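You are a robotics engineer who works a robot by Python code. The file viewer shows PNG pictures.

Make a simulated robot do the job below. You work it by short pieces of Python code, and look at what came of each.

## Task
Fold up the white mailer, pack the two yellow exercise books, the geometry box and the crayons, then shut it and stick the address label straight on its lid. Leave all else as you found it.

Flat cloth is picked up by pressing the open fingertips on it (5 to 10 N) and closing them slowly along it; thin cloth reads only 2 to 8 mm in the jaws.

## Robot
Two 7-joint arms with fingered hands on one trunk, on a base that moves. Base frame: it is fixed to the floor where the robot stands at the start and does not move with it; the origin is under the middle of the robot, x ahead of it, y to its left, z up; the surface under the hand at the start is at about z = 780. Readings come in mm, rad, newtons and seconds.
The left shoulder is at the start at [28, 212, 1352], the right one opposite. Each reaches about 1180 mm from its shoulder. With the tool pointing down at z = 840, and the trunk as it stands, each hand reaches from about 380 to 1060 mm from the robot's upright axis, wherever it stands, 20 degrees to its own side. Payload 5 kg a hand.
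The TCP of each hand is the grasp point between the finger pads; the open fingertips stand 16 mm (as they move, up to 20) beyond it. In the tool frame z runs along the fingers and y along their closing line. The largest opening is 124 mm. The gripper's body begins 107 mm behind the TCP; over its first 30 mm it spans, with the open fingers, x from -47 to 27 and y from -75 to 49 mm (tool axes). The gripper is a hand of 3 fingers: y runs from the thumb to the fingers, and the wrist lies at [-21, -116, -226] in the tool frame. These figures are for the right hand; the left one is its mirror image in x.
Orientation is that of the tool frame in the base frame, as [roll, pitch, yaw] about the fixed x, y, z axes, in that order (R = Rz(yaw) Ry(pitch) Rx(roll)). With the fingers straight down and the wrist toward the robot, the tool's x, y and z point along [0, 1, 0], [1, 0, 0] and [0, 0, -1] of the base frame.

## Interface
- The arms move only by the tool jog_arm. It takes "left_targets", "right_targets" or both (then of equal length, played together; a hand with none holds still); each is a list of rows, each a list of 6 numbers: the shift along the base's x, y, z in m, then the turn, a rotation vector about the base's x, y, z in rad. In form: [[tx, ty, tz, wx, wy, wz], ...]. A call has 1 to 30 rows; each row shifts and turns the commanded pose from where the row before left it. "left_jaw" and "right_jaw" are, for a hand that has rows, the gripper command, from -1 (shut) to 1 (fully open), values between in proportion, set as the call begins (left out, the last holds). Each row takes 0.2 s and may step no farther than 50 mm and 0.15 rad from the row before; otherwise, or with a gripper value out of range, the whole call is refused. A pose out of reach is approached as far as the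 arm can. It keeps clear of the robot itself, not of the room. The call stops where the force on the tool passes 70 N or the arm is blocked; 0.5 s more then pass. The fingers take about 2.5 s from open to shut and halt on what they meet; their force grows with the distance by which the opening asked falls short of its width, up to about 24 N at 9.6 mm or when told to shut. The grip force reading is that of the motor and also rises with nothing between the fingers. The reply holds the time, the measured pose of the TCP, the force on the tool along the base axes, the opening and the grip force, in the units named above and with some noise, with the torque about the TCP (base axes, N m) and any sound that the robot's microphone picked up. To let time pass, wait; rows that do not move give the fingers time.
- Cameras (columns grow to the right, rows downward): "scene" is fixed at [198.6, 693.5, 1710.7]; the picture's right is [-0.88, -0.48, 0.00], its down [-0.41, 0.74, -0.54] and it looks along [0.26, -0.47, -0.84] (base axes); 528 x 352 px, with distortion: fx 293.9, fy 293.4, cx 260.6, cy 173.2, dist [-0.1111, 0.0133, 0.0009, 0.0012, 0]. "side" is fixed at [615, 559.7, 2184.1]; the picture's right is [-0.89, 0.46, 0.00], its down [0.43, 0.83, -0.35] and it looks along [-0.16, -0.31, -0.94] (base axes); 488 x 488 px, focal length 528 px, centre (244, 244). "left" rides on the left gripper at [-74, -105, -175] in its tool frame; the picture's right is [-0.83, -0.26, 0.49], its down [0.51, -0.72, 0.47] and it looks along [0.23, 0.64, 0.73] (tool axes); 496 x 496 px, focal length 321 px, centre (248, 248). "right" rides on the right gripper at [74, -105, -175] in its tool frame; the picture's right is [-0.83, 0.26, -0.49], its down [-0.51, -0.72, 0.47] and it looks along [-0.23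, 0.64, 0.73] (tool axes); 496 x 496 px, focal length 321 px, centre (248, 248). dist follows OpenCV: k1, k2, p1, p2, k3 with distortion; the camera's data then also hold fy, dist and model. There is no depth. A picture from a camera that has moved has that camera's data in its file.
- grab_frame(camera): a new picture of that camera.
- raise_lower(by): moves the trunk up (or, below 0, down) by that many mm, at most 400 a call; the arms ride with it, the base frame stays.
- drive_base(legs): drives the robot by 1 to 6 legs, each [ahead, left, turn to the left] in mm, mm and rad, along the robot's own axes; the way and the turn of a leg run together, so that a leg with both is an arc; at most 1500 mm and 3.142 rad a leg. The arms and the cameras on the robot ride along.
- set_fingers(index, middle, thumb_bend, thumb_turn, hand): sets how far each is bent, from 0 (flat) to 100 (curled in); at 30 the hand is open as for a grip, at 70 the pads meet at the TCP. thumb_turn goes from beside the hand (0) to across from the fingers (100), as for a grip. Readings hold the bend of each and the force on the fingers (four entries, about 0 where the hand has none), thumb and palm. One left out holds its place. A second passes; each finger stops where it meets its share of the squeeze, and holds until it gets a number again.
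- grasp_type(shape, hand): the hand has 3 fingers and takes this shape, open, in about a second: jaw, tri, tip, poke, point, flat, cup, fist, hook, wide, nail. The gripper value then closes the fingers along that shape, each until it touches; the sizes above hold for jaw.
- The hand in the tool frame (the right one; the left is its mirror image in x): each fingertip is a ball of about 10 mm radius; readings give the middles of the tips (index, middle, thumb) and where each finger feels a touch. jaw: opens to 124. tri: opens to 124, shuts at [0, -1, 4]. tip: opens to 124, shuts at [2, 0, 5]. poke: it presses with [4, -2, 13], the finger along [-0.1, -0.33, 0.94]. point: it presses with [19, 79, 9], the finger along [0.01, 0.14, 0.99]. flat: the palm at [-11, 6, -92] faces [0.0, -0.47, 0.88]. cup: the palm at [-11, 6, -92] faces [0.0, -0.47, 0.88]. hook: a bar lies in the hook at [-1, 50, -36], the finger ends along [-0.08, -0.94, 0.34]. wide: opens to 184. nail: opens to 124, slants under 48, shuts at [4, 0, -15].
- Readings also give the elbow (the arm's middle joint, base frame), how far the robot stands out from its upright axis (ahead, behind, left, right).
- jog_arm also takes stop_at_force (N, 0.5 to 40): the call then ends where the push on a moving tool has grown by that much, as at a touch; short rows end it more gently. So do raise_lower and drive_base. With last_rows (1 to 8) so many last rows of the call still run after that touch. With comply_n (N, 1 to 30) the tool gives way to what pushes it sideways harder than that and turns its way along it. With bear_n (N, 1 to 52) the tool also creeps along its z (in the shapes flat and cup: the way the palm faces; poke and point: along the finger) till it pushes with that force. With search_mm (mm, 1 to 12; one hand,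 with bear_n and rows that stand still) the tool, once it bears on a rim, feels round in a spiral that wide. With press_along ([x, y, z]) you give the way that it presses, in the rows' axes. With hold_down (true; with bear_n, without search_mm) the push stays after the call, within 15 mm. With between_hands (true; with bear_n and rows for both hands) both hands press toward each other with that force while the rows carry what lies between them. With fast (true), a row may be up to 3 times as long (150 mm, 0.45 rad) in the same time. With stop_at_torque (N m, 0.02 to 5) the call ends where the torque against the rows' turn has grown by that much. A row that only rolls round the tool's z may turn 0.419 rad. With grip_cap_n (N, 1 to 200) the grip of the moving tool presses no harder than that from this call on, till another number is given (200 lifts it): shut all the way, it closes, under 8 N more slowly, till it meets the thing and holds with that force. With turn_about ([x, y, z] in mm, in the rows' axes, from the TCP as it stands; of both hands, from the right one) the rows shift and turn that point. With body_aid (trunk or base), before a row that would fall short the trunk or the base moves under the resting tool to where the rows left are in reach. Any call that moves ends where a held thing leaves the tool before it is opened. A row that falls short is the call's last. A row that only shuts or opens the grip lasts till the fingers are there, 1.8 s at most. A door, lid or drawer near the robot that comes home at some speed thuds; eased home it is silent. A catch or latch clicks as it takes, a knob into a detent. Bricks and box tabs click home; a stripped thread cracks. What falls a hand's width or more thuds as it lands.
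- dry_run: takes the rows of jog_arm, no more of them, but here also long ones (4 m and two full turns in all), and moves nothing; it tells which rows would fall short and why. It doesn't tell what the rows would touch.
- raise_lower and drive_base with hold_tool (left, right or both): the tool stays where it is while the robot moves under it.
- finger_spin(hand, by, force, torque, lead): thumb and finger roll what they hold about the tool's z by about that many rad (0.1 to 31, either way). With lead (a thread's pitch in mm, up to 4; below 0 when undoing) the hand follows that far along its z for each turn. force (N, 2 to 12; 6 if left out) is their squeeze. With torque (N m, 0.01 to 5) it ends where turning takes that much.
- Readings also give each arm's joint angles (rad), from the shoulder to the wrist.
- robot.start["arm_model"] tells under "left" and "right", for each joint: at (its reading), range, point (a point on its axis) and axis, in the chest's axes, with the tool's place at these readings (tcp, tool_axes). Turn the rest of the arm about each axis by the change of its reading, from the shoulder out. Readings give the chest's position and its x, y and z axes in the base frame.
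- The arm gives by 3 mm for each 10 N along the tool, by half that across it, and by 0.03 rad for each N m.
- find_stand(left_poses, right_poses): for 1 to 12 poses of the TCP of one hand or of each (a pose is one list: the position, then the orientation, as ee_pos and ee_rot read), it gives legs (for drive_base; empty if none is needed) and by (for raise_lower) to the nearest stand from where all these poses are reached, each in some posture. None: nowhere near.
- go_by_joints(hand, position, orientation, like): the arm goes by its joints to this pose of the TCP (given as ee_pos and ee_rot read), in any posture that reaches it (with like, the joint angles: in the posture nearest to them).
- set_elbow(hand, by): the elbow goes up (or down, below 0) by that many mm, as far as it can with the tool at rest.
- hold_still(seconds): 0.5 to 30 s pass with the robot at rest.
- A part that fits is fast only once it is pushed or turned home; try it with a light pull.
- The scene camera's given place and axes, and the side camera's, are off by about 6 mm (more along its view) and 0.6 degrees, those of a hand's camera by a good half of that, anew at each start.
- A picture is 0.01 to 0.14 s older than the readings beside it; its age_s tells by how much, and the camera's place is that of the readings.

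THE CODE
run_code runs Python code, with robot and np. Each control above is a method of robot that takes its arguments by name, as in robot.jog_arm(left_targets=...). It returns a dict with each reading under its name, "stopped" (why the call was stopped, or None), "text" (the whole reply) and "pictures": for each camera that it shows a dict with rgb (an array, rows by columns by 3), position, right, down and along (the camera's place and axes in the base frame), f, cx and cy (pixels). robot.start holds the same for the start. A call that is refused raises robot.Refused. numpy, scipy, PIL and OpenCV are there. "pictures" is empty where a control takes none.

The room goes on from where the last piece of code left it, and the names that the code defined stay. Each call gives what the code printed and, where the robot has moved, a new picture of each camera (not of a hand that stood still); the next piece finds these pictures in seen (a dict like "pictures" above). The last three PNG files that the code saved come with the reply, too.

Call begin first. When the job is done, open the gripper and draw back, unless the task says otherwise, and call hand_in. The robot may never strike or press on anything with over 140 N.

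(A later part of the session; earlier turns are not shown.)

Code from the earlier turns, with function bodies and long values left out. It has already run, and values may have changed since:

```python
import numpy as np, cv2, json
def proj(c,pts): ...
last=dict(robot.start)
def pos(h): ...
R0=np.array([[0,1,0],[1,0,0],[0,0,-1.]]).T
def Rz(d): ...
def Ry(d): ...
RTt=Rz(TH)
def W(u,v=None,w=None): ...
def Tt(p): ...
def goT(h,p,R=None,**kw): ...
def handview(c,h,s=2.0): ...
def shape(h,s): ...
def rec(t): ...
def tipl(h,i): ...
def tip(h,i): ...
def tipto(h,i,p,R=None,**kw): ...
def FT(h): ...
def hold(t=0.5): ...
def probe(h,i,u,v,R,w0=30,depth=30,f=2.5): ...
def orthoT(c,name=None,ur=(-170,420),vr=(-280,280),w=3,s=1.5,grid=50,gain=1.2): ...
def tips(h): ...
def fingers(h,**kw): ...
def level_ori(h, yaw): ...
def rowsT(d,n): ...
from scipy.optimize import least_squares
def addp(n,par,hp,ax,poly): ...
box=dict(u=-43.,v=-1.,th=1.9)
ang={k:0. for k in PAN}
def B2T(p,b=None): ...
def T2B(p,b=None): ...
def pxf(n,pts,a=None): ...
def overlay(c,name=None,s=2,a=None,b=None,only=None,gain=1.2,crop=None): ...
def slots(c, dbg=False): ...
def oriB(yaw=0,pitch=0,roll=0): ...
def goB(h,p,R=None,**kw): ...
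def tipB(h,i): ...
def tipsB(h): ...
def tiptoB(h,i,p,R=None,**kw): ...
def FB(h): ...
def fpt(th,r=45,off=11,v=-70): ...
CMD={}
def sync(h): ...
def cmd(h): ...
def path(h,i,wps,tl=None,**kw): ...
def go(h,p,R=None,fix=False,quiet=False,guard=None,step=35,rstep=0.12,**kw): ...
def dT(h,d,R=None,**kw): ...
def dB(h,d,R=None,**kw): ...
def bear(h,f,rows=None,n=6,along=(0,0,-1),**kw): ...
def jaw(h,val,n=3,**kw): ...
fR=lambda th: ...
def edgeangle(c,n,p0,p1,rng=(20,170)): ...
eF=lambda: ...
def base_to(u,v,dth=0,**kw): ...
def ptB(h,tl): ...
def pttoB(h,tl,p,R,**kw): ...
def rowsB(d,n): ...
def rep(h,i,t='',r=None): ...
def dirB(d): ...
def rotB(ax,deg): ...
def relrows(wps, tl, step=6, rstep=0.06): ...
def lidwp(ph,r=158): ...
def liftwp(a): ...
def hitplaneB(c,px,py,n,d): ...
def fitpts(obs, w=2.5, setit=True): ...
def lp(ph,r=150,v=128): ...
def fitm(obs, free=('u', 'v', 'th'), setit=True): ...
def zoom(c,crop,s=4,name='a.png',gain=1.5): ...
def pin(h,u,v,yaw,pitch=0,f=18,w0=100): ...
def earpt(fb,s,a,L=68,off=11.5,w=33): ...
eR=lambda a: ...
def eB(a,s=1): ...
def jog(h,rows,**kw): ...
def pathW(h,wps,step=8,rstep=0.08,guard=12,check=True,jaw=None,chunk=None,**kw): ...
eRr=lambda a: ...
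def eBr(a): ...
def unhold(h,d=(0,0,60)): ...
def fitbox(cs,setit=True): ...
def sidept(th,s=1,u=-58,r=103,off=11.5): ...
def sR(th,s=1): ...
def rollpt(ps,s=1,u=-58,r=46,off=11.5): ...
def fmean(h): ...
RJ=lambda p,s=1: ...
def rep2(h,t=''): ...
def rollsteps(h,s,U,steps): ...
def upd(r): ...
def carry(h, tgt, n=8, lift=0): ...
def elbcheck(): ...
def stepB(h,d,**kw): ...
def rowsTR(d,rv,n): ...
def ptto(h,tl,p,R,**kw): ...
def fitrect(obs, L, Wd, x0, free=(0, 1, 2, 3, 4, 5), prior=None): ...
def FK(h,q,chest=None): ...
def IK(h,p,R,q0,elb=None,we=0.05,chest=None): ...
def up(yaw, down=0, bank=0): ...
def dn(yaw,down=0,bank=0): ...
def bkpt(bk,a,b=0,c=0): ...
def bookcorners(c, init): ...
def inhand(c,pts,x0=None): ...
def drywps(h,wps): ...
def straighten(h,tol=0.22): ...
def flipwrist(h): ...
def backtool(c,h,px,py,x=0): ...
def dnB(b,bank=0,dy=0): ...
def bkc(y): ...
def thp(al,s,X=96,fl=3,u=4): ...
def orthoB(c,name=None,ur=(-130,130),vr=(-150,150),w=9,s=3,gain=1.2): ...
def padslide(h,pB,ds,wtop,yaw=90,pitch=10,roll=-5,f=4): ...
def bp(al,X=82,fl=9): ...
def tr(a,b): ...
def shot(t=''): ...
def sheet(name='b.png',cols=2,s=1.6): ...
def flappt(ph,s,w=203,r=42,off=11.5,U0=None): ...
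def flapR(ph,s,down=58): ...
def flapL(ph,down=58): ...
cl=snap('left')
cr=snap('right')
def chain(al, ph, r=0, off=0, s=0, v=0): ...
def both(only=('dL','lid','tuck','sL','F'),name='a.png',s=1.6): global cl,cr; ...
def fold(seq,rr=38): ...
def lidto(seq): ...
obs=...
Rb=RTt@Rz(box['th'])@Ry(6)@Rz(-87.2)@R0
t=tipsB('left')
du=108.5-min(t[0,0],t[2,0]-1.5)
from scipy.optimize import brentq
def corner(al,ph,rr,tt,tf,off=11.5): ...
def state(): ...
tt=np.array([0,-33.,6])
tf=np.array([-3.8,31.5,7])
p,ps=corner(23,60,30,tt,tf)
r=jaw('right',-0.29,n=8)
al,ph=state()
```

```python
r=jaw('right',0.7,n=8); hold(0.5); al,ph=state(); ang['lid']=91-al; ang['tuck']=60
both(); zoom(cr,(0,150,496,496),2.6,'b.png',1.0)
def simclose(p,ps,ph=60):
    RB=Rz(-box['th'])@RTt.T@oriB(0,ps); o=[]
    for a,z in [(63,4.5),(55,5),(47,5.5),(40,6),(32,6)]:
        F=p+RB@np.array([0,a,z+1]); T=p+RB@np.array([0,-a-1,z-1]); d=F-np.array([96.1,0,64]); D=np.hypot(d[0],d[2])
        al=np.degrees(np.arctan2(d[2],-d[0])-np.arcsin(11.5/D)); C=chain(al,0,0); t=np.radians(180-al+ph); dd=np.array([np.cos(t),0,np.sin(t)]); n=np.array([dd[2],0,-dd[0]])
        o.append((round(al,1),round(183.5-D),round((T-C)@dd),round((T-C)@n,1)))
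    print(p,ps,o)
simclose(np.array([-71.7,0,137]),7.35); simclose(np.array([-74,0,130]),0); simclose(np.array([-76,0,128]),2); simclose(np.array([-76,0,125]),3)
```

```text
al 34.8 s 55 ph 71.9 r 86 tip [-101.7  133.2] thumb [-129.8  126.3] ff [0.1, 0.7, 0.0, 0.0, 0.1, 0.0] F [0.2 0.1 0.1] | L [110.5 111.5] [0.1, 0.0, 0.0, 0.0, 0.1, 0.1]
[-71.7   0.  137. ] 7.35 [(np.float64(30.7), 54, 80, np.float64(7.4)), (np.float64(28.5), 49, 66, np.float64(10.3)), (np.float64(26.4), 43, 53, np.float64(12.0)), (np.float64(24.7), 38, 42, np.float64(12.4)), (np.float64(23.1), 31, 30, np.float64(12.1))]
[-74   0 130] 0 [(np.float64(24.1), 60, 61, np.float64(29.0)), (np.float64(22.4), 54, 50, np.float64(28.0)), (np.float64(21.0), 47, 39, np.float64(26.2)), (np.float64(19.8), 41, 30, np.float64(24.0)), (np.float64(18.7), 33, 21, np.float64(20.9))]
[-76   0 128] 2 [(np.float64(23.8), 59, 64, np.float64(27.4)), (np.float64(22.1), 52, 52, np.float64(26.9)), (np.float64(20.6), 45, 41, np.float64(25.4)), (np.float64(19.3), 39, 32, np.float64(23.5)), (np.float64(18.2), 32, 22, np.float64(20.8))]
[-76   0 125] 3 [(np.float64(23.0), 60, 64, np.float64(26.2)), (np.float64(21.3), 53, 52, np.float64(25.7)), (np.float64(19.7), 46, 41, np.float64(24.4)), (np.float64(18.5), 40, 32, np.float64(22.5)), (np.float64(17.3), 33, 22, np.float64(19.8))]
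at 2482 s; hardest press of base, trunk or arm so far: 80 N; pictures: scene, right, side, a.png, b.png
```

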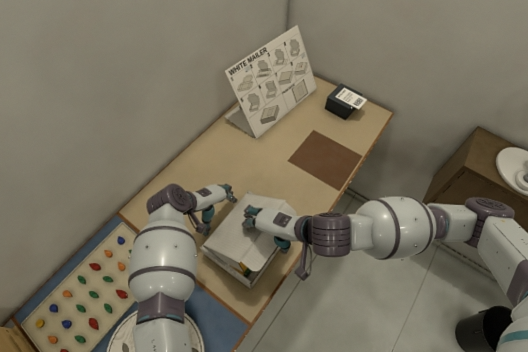

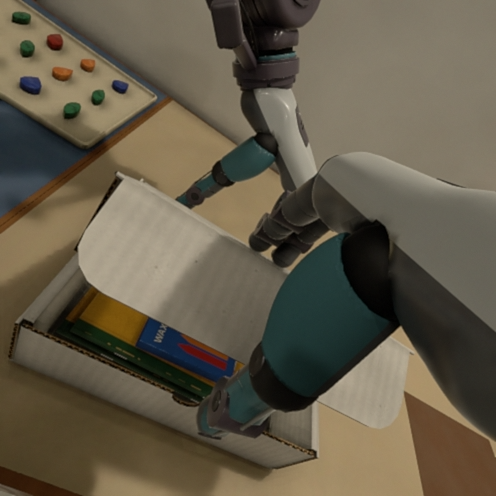

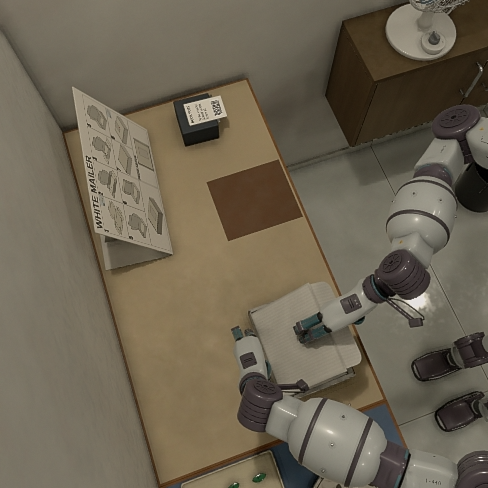

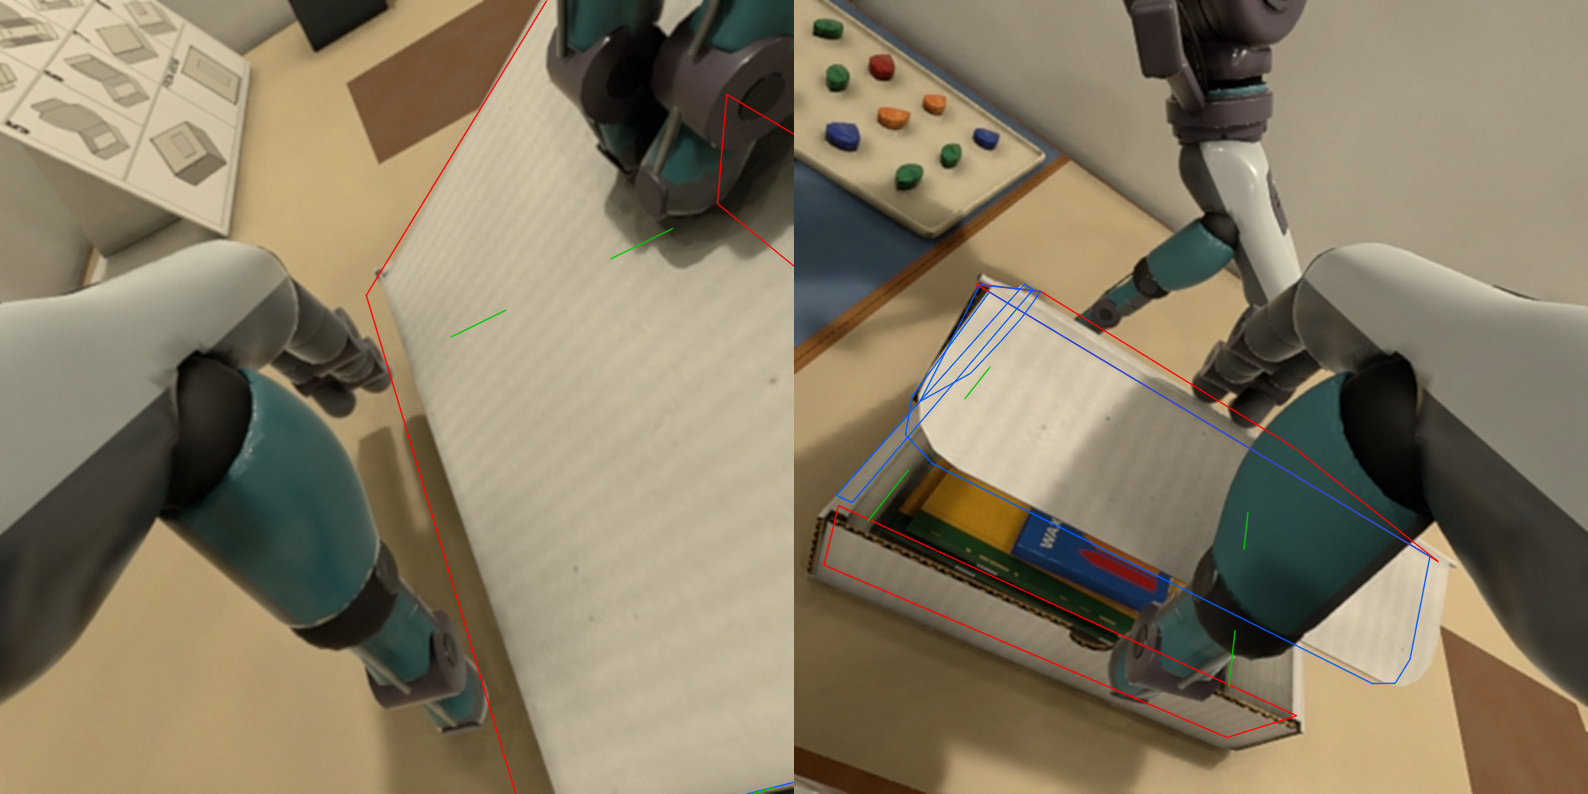

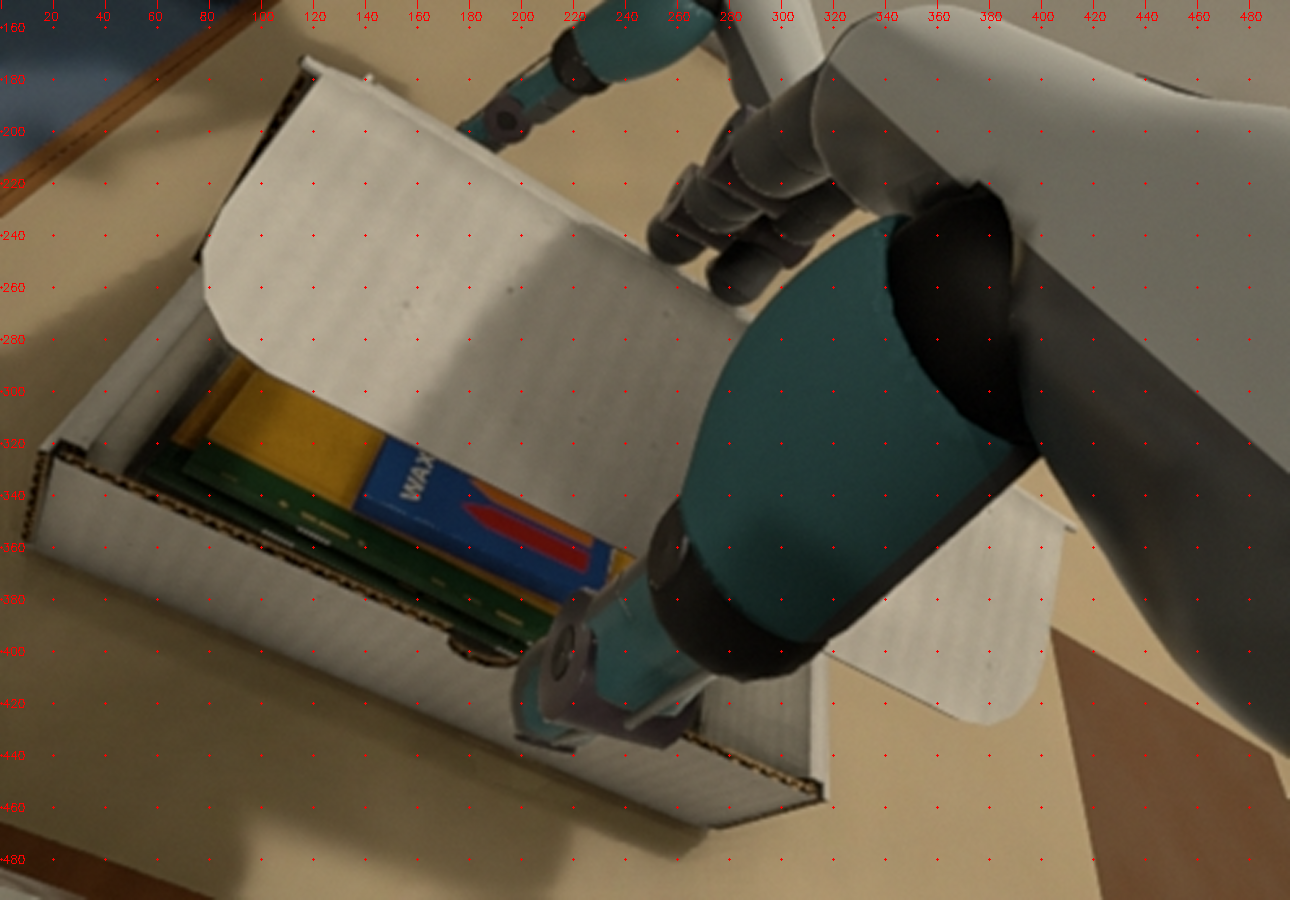

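```python
obs=[(cr,19,322,'F',(-157.5,121)),(cr,316,455,'F',(-157.5,-121)),(cr,9,358,'base',(-96,122)),(cr,274,468,'base',(-96,-122)),(cl,380/1.6,269/1.6,'oR',(96,-185.5)),(cr,116.5,172,'lid',(341,111)),(cr,413,353,'lid',(341,-111)),(cl,553/1.6,790/1.6,'lid',(157.5,88),-1)]
fitm(obs[:-1],free=('u','v','th','lid'))
sync('right'); print(tipsB('left'),tipsB('right'))
both()
```

```text
fit {'u': 5.0, 'v': 47.8, 'th': 0.0, 'lid': 54.0} res [ 0.5 -0.5  0.2  2.8  0.3  1.  -1.6  3.9 -5.   1.7  0.3  0.  -2.3 -1.3]
[[117.4 -70.5  45.2]
 [140.5 -68.9  41.6]
 [117.3  73.3  46.8]] [[   4.     7.   147. ]
 [   3.8  -16.8  146. ]
 [-123.5   -1.5  126.3]]
at 2482 s; hardest press of base, trunk or arm so far: 80 N; pictures: a.png
```

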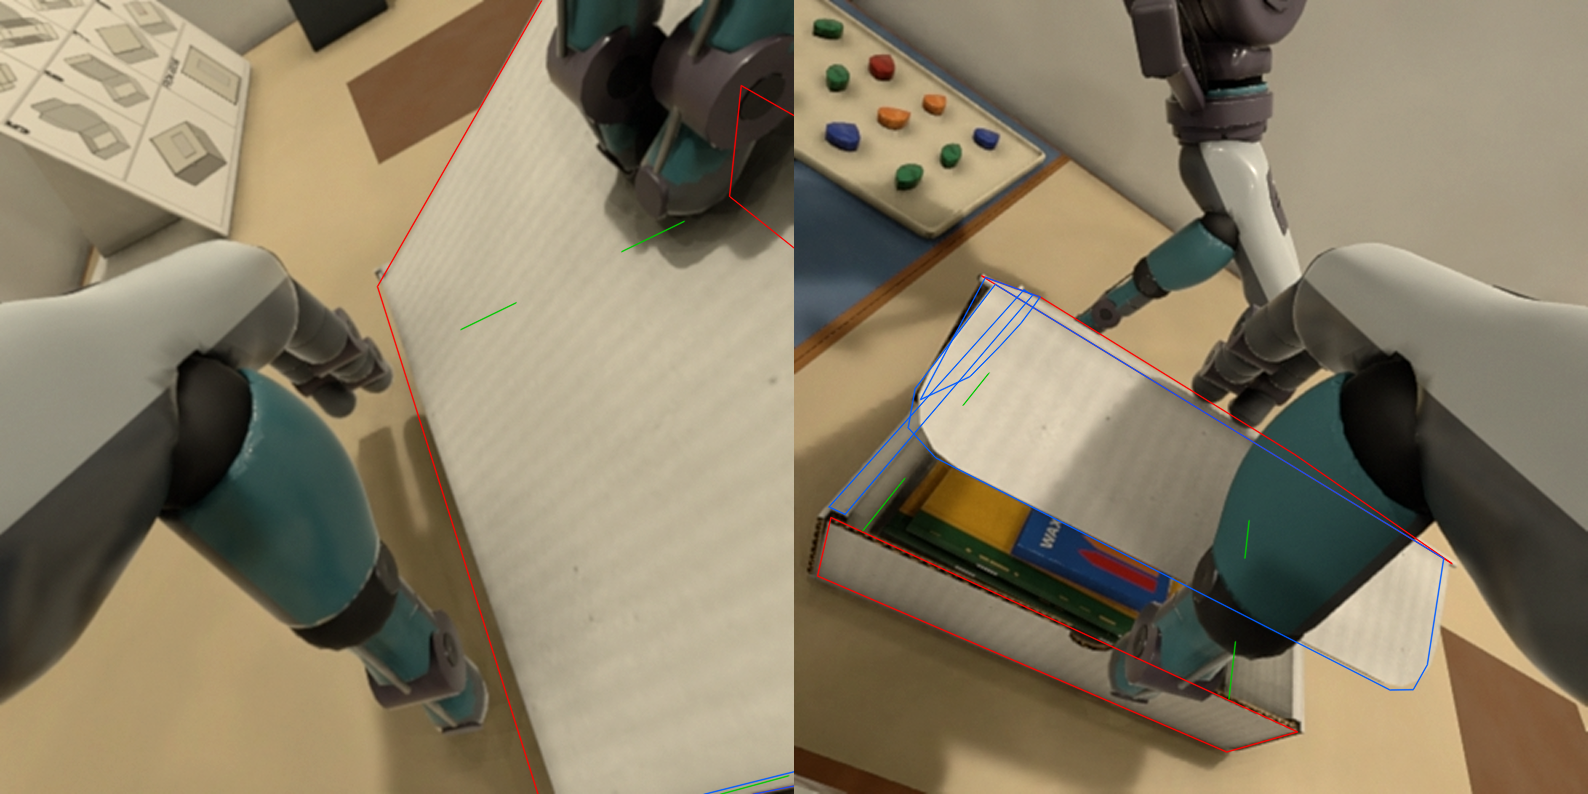

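```python
r=dB('left',[-8,0,0],guard=3); print(tipsB('left'),last['left_finger forces'])
fm=fmean('right')
r=path('right',None,[(chain(30,0,s=58,off=11.5,v=-3.8),oriB(0,0)),(chain(23,0,s=57,off=11.5,v=-3.8),oriB(0,-5))],tl=fm,guard=6,step=5); hold(0.5); state()
y=Rz(-box['th'])@RTt.T@oriB(0,-5)[:,1]
r=jog('right',rowsB(y*21,n=4)+[[0]*6]*4,right_jaw=-0.02); hold(0.5); print(r['stopped'],last['right_fingertips']); al,ph=state()
ang['lid']=91-al; ang['tuck']=max(ph,58); both()
```

```text
left T [120.3  49.5  48.4] z [-0.1   0.   -0.99] y [ 0.05 -1.   -0.01] F [ 0.1  0.1 -1.1] w 119.1 ff [0.0, 0.1, 0.1, 0.1, 0.0, 0.1] elb [-162.  459.  374.] q [ 1.4  -0.08 -1.43  0.74  1.72 -0.99 -0.9 ] stop None
[[111.1 -70.   44.7]
 [134.2 -68.4  41.1]
 [111.1  73.9  46.5]] [0.0, 0.1, 0.1, 0.1, 0.0, 0.1]
al 19.0 s 57 ph 20.7 r 68 tip [-136.3  122.2] thumb [-145.6  133.4] ff [0.0, 1.2, 0.0, 0.0, 0.0, 0.1] F [ 1.  -0.5  1.4] | L [110.8 110.7] [0.1, 0.0, 0.0, 0.0, 0.0, 0.0]
None [[9.7, 40.4, 4.6], [-16.7, 40.2, 4.7], [-0.4, -41.6, 4.6]]
al 19.6 s 56 ph 42.4 r 22 tip [-131.1  102.7] thumb [-101.2  127.8] ff [0.0, 0.7, 0.0, 0.0, 0.0, 0.0] F [0.3 0.2 0. ] | L [110.7 110.6] [0.1, 0.0, 0.0, 0.1, 0.0, 0.1]
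at 2488 s; hardest press of base, trunk or arm so far: 80 N; pictures: scene, right, left, side, a.png
```

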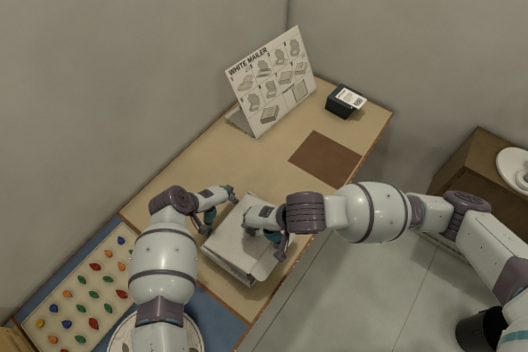

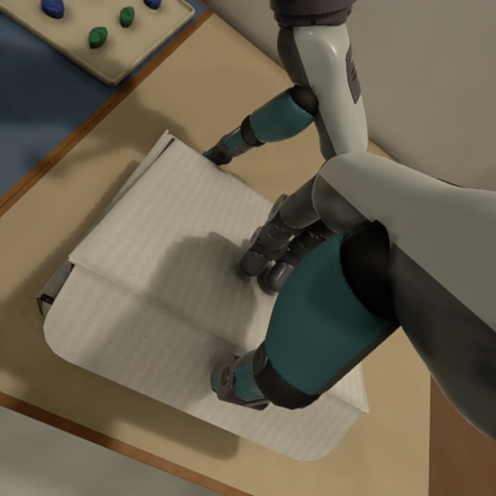

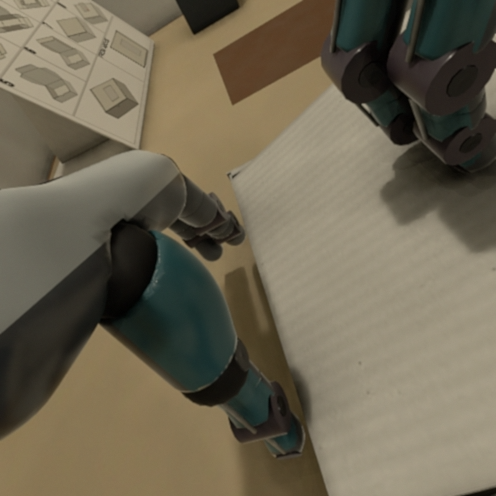

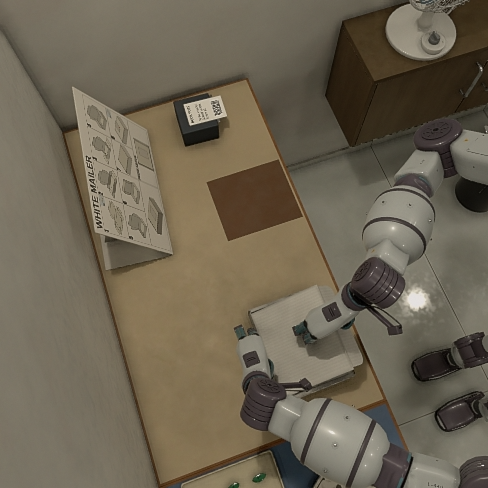

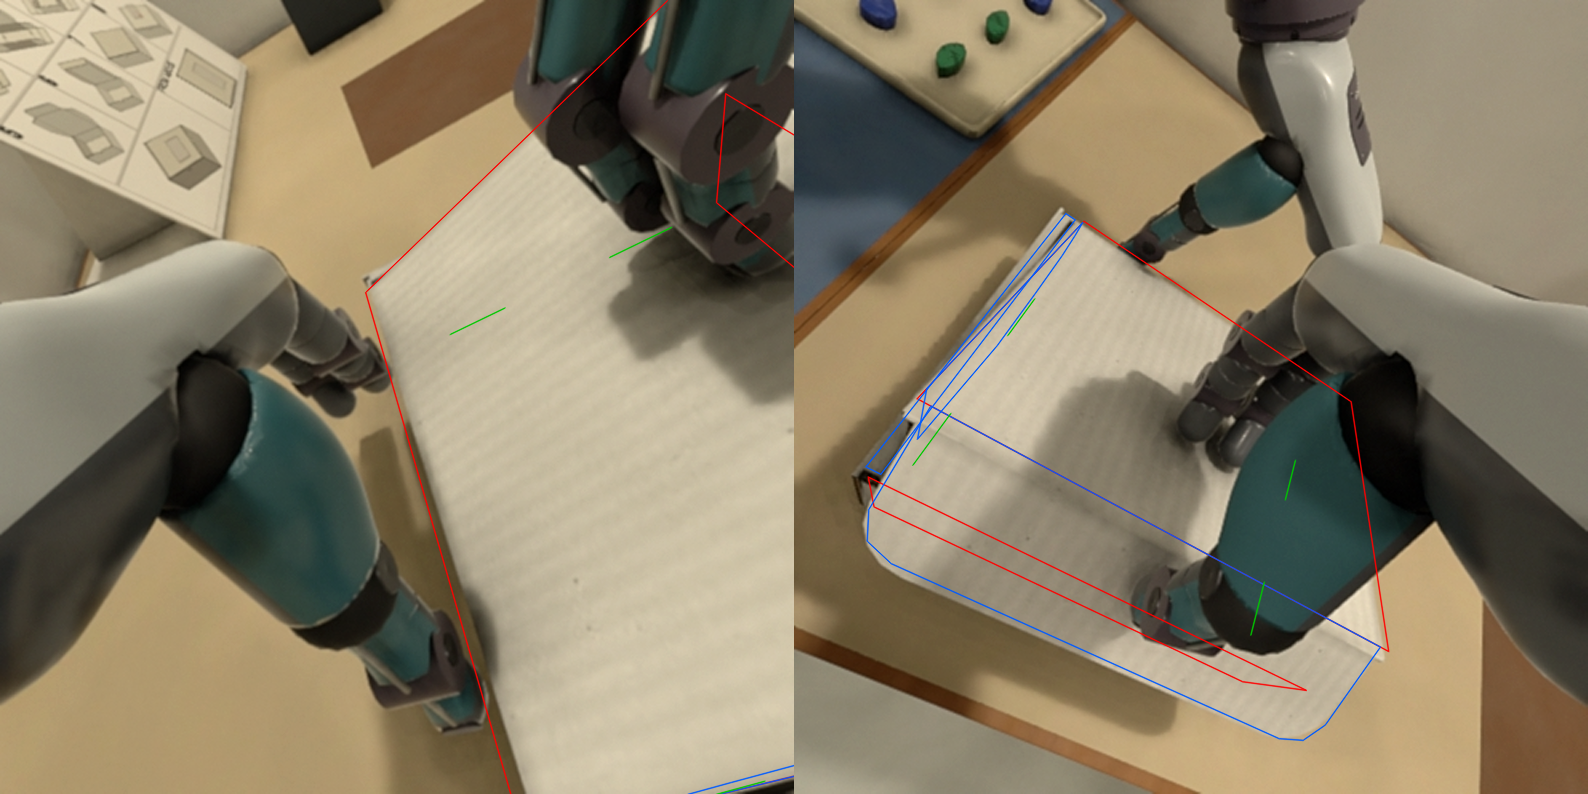

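```python
hold(0.5); sync('right')
def tuckto(seq,guard=16):
    for al_,ph_,rr in seq:
        tt=tipl('right',2); tf=fmean('right')
        p,ps=corner(al_,ph_,rr,tt,tf)
        r=path('right',None,[(p,oriB(0,ps))],guard=guard,step=3); hold(0.5); print((al_,ph_),'ps %.1f'%ps,'err',(T2B(Tt(pos('right')))-p).round(1),end=' '); al,ph=state()
        if r['stopped']: break
    ang['lid']=91-al; ang['tuck']=max(ph,58)
tuckto([(25,58,29),(25,70,29),(25,80,29),(25,90,29)])
both()
```

```text
(25, 58) ps -3.7 err [-2.8 -1.6 -1.2] al 23.8 s 49 ph 51.2 r 30 tip [-124.2  110.7] thumb [-103.6  134.4] ff [0.0, 0.3, 0.0, 0.0, 0.0, 0.1] F [0.  0.  0.5] | L [109.7 109.7] [0.0, 0.1, 0.0, 0.1, 0.0, 0.0]
(25, 70) ps 0.4 err [-2.8 -1.1  0.4] al 24.5 s 51 ph 59.8 r 31 tip [-119.   105.8] thumb [-102.6  131.6] ff [0.0, 0.0, 0.0, 0.0, 2.4, 0.1] F [-3.   0.   0.8] | L [109.5 109.5] [0.0, 0.0, 0.1, 0.0, 0.1, 0.1]
(25, 80) ps 3.9 err [-2.  -1.4  0.3] al 24.7 s 55 ph 77.9 r 30 tip [-106.    93.3] thumb [-98.  123.2] ff [0.0, 0.0, 0.1, 0.0, 3.5, 0.0] F [-3.2  0.2  1.9] | L [109.1 109.6] [1.4, 0.0, 0.0, 0.0, 0.0, 0.0]
(25, 90) ps 4.7 err [-2.7 -0.5 -0.5] al 24.1 s 59 ph 83.8 r 27 tip [-101.2   88. ] thumb [-94.8 121.7] ff [0.0, 0.1, 0.1, 0.0, 4.2, 0.1] F [-3.9  1.5  1.5] | L [109.6 109.7] [2.6, 0.0, 0.0, 0.0, 0.0, 0.0]
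at 2495 s; hardest press of base, trunk or arm so far: 80 N; pictures: scene, right, side, a.png
```

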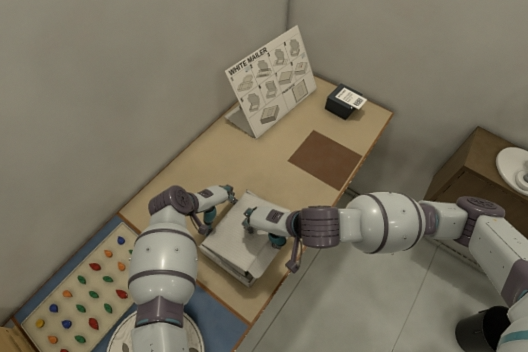

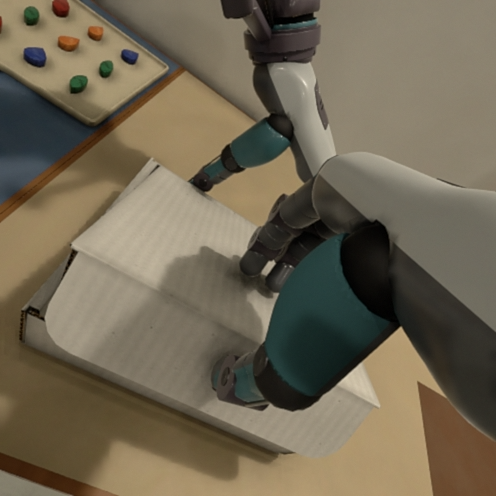

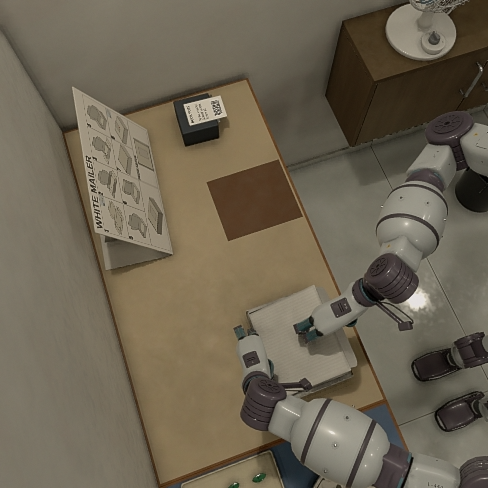

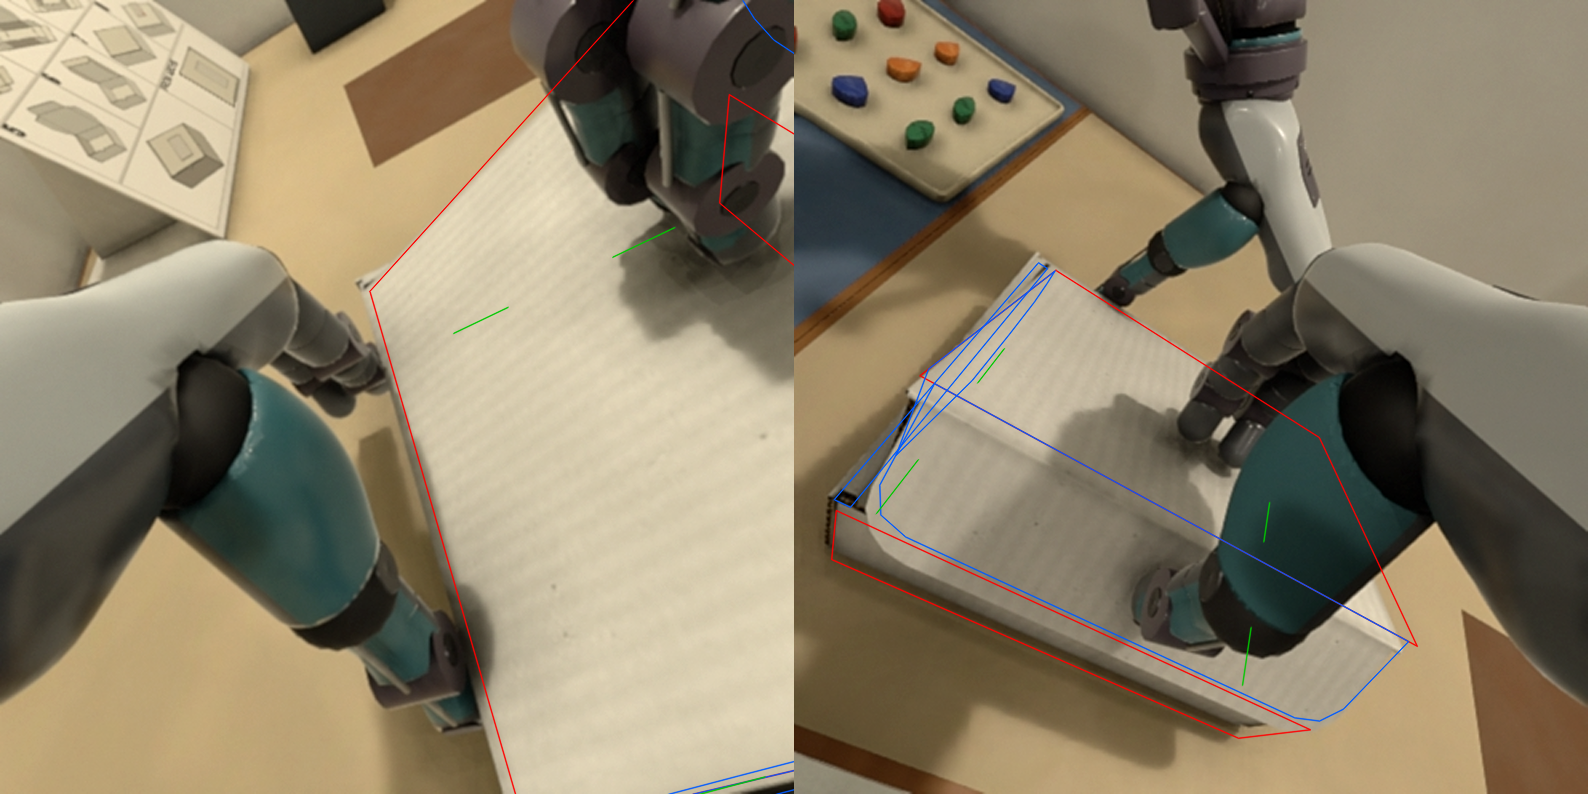

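```python
zoom(cr,(0,140,420,480),3,'b.png',1.1)
```

```text
at 2495 s; hardest press of base, trunk or arm so far: 80 N; pictures: b.png
```

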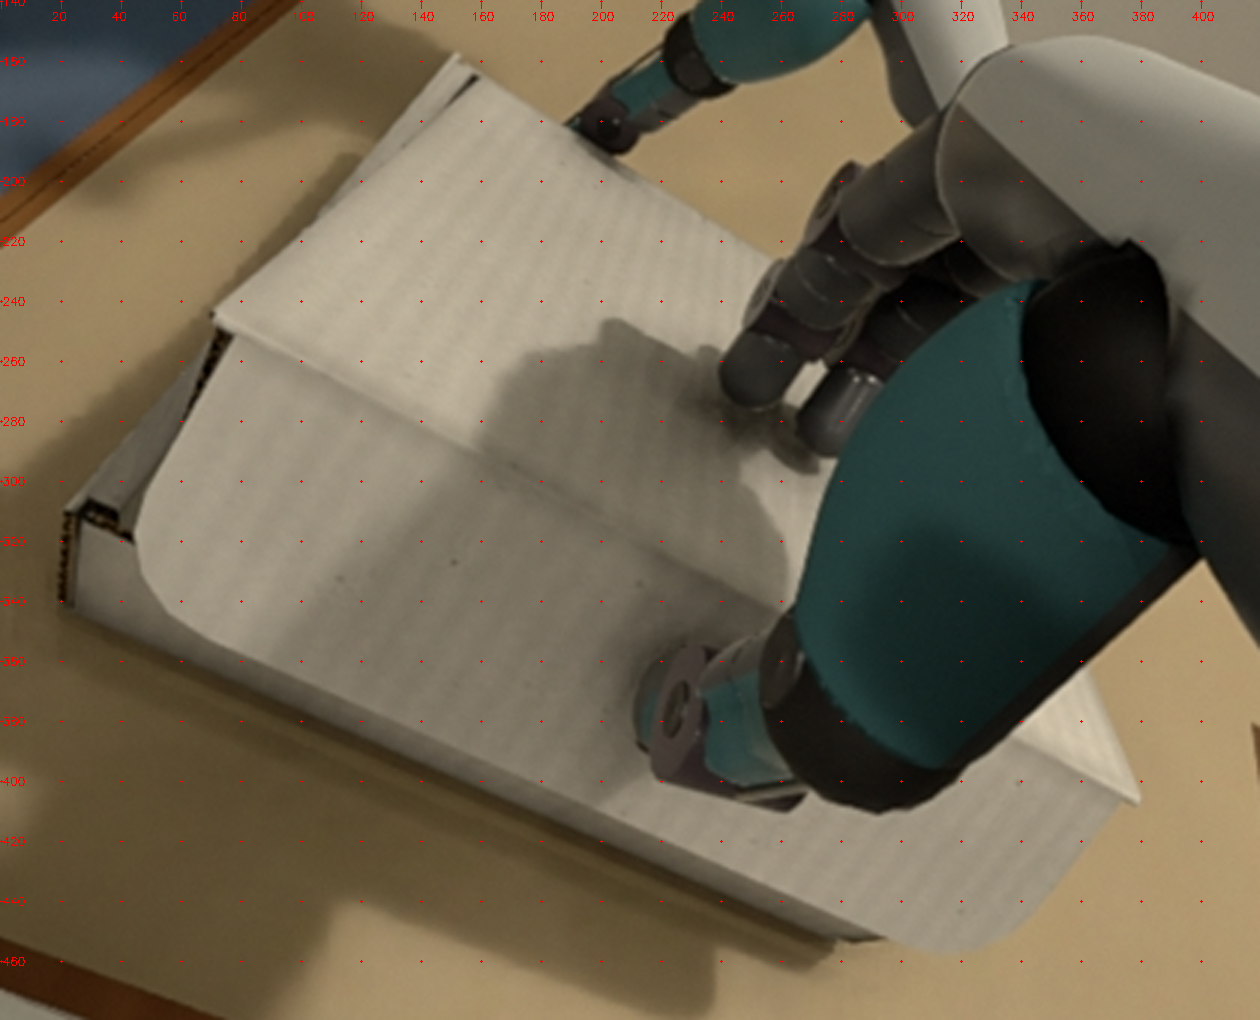

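```python
def fit2(pts,edge,free=('u','v','th','lid','tuck'),L=400):
    def unpack(x):
        b=dict(box);a=dict(ang)
        for k,val in zip(free,x): (b if k in b else a)[k]=val
        return b,a
    def f(x):
        b,a=unpack(x); out=[]
        for c,px,py,n,q in pts: out+=list(proj(c,W(B2T(pxf(n,q if len(q)==3 else [q[0],q[1],1.5],a),b)))-np.array([px,py]))
        for c,px,py in edge:
            A,B_=[proj(c,W(B2T(pxf('tuck',[L,s*80,0.5],a),b))) for s in(1,-1)]; d=(B_-A)/np.linalg.norm(B_-A)
            out.append(d[0]*(py-A[1])-d[1]*(px-A[0]))
        return np.array(out)
    s=least_squares(f,[box[k] if k in box else ang[k] for k in free]); print('fit',dict(zip(free,s.x.round(1).tolist())),'res',s.fun.round(1))
    b,a=unpack(s.x); box.update(b); ang.update(a)
    al=91-ang['lid']; ph=ang['tuck']; C=chain(al,ph,0); t=np.radians(180-al+ph); d=np.array([np.cos(t),0,np.sin(t)]); n=np.array([d[2],0,-d[0]]); T=tipB('right',2)
    print('al %.1f ph %.1f thumb r %.1f off %.1f tip'%(al,ph,(T-C)@d,(T-C)@n),chain(al,ph,L-341).round(1),'L',tipsB('left')[[0,2],0])
pts=[(cr,21,310,'oL',(-96,186.5,0)),(cr,20.5,341,'base',(-96,123.5,1)),(cr,152,157.5,'oL',(96,186.5,0)),(cr,71,244.5,'lid',(342,112,0)),(cr,379,406.5,'lid',(342,-112,0)),(cr,280,453,'base',(-96.5,-123,0)),(cl,357/1.6,283/1.6,'oR',(96,-186.5,0))]
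fit2(pts,[(cr,75,356),(cr,280,447)])
both()
```

```text
fit {'u': 10.4, 'v': 49.3, 'th': 0.6, 'lid': 71.0, 'tuck': 72.9} res [ 0.6 -0.7 -1.1  1.7  0.7 -0.5  0.2 -0.2 -1.7 -1.7  0.2  3.3 -2.1 -0.8 -0.4  0.4]
al 20.0 ph 72.9 thumb r 18.6 off 15.8 tip [-111.9    0.    79.8] L [103.7 105. ]
at 2495 s; hardest press of base, trunk or arm so far: 80 N; pictures: a.png
```

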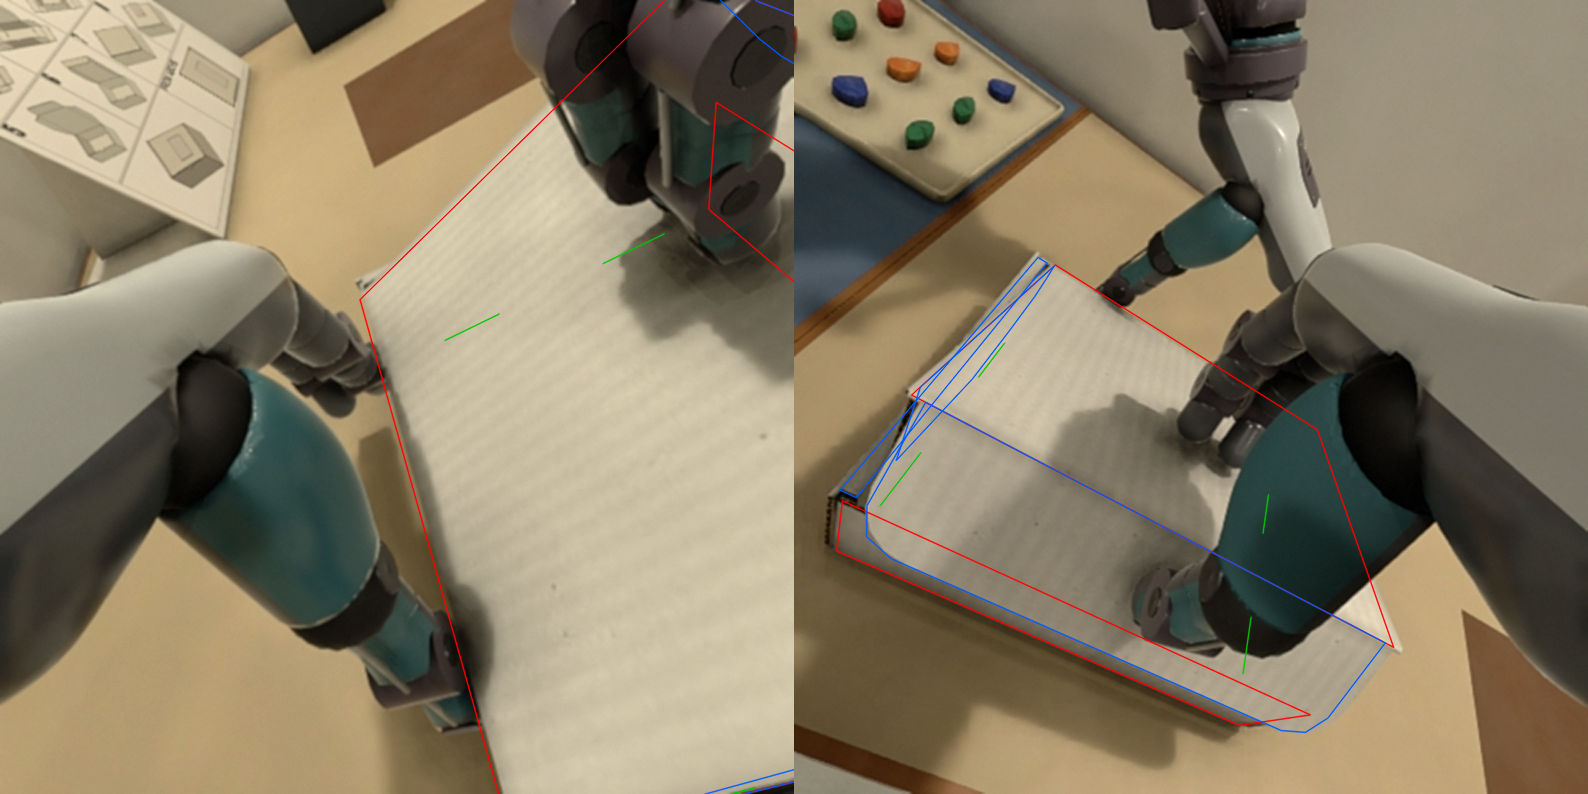

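```python
box['u']=8.0
def stepR(d,guard=20):
    p,R=cmd('right'); r=pathW('right',[(p+RTt@Rz(box['th'])@np.asarray(d,float),R)],step=2,guard=guard); hold(0.5)
    print('thumb',tipB('right',2).round(1),'fing',((tipB('right',0)+tipB('right',1))/2).round(1),'ff',last['right_finger forces'],'F',FB('right').round(1),'| L',tipsB('left')[[0,2],0],last['left_finger forces'],FB('left').round(1),r['stopped'])
    return r
for k in range(2): stepR([4,0,0.5])
both(); zoom(cr,(0,140,420,480),3,'b.png',1.1)
```

```text
thumb [-94.8  -0.9 122.9] fing [-13.   -5.4 128.1] ff [0.1, 0.0, 0.0, 0.0, 5.6, 0.0] F [-4.9  0.5  2.3] | L [106.4 108.3] [3.3, 0.0, 0.0, 0.0, 0.8, 0.0] [ 3.9 -0.  -0.4] None
thumb [-90.4  -2.3 122.7] fing [ -8.6  -6.8 127.8] ff [0.1, 0.0, 0.1, 0.0, 7.8, 0.0] F [-6.9  0.2  3.5] | L [108.1 110.6] [3.8, 0.1, 0.0, 0.1, 2.1, 0.1] [ 6.3  0.6 -2. ] None
at 2498 s; hardest press of base, trunk or arm so far: 80 N; pictures: scene, right, left, side, a.png, b.png
```

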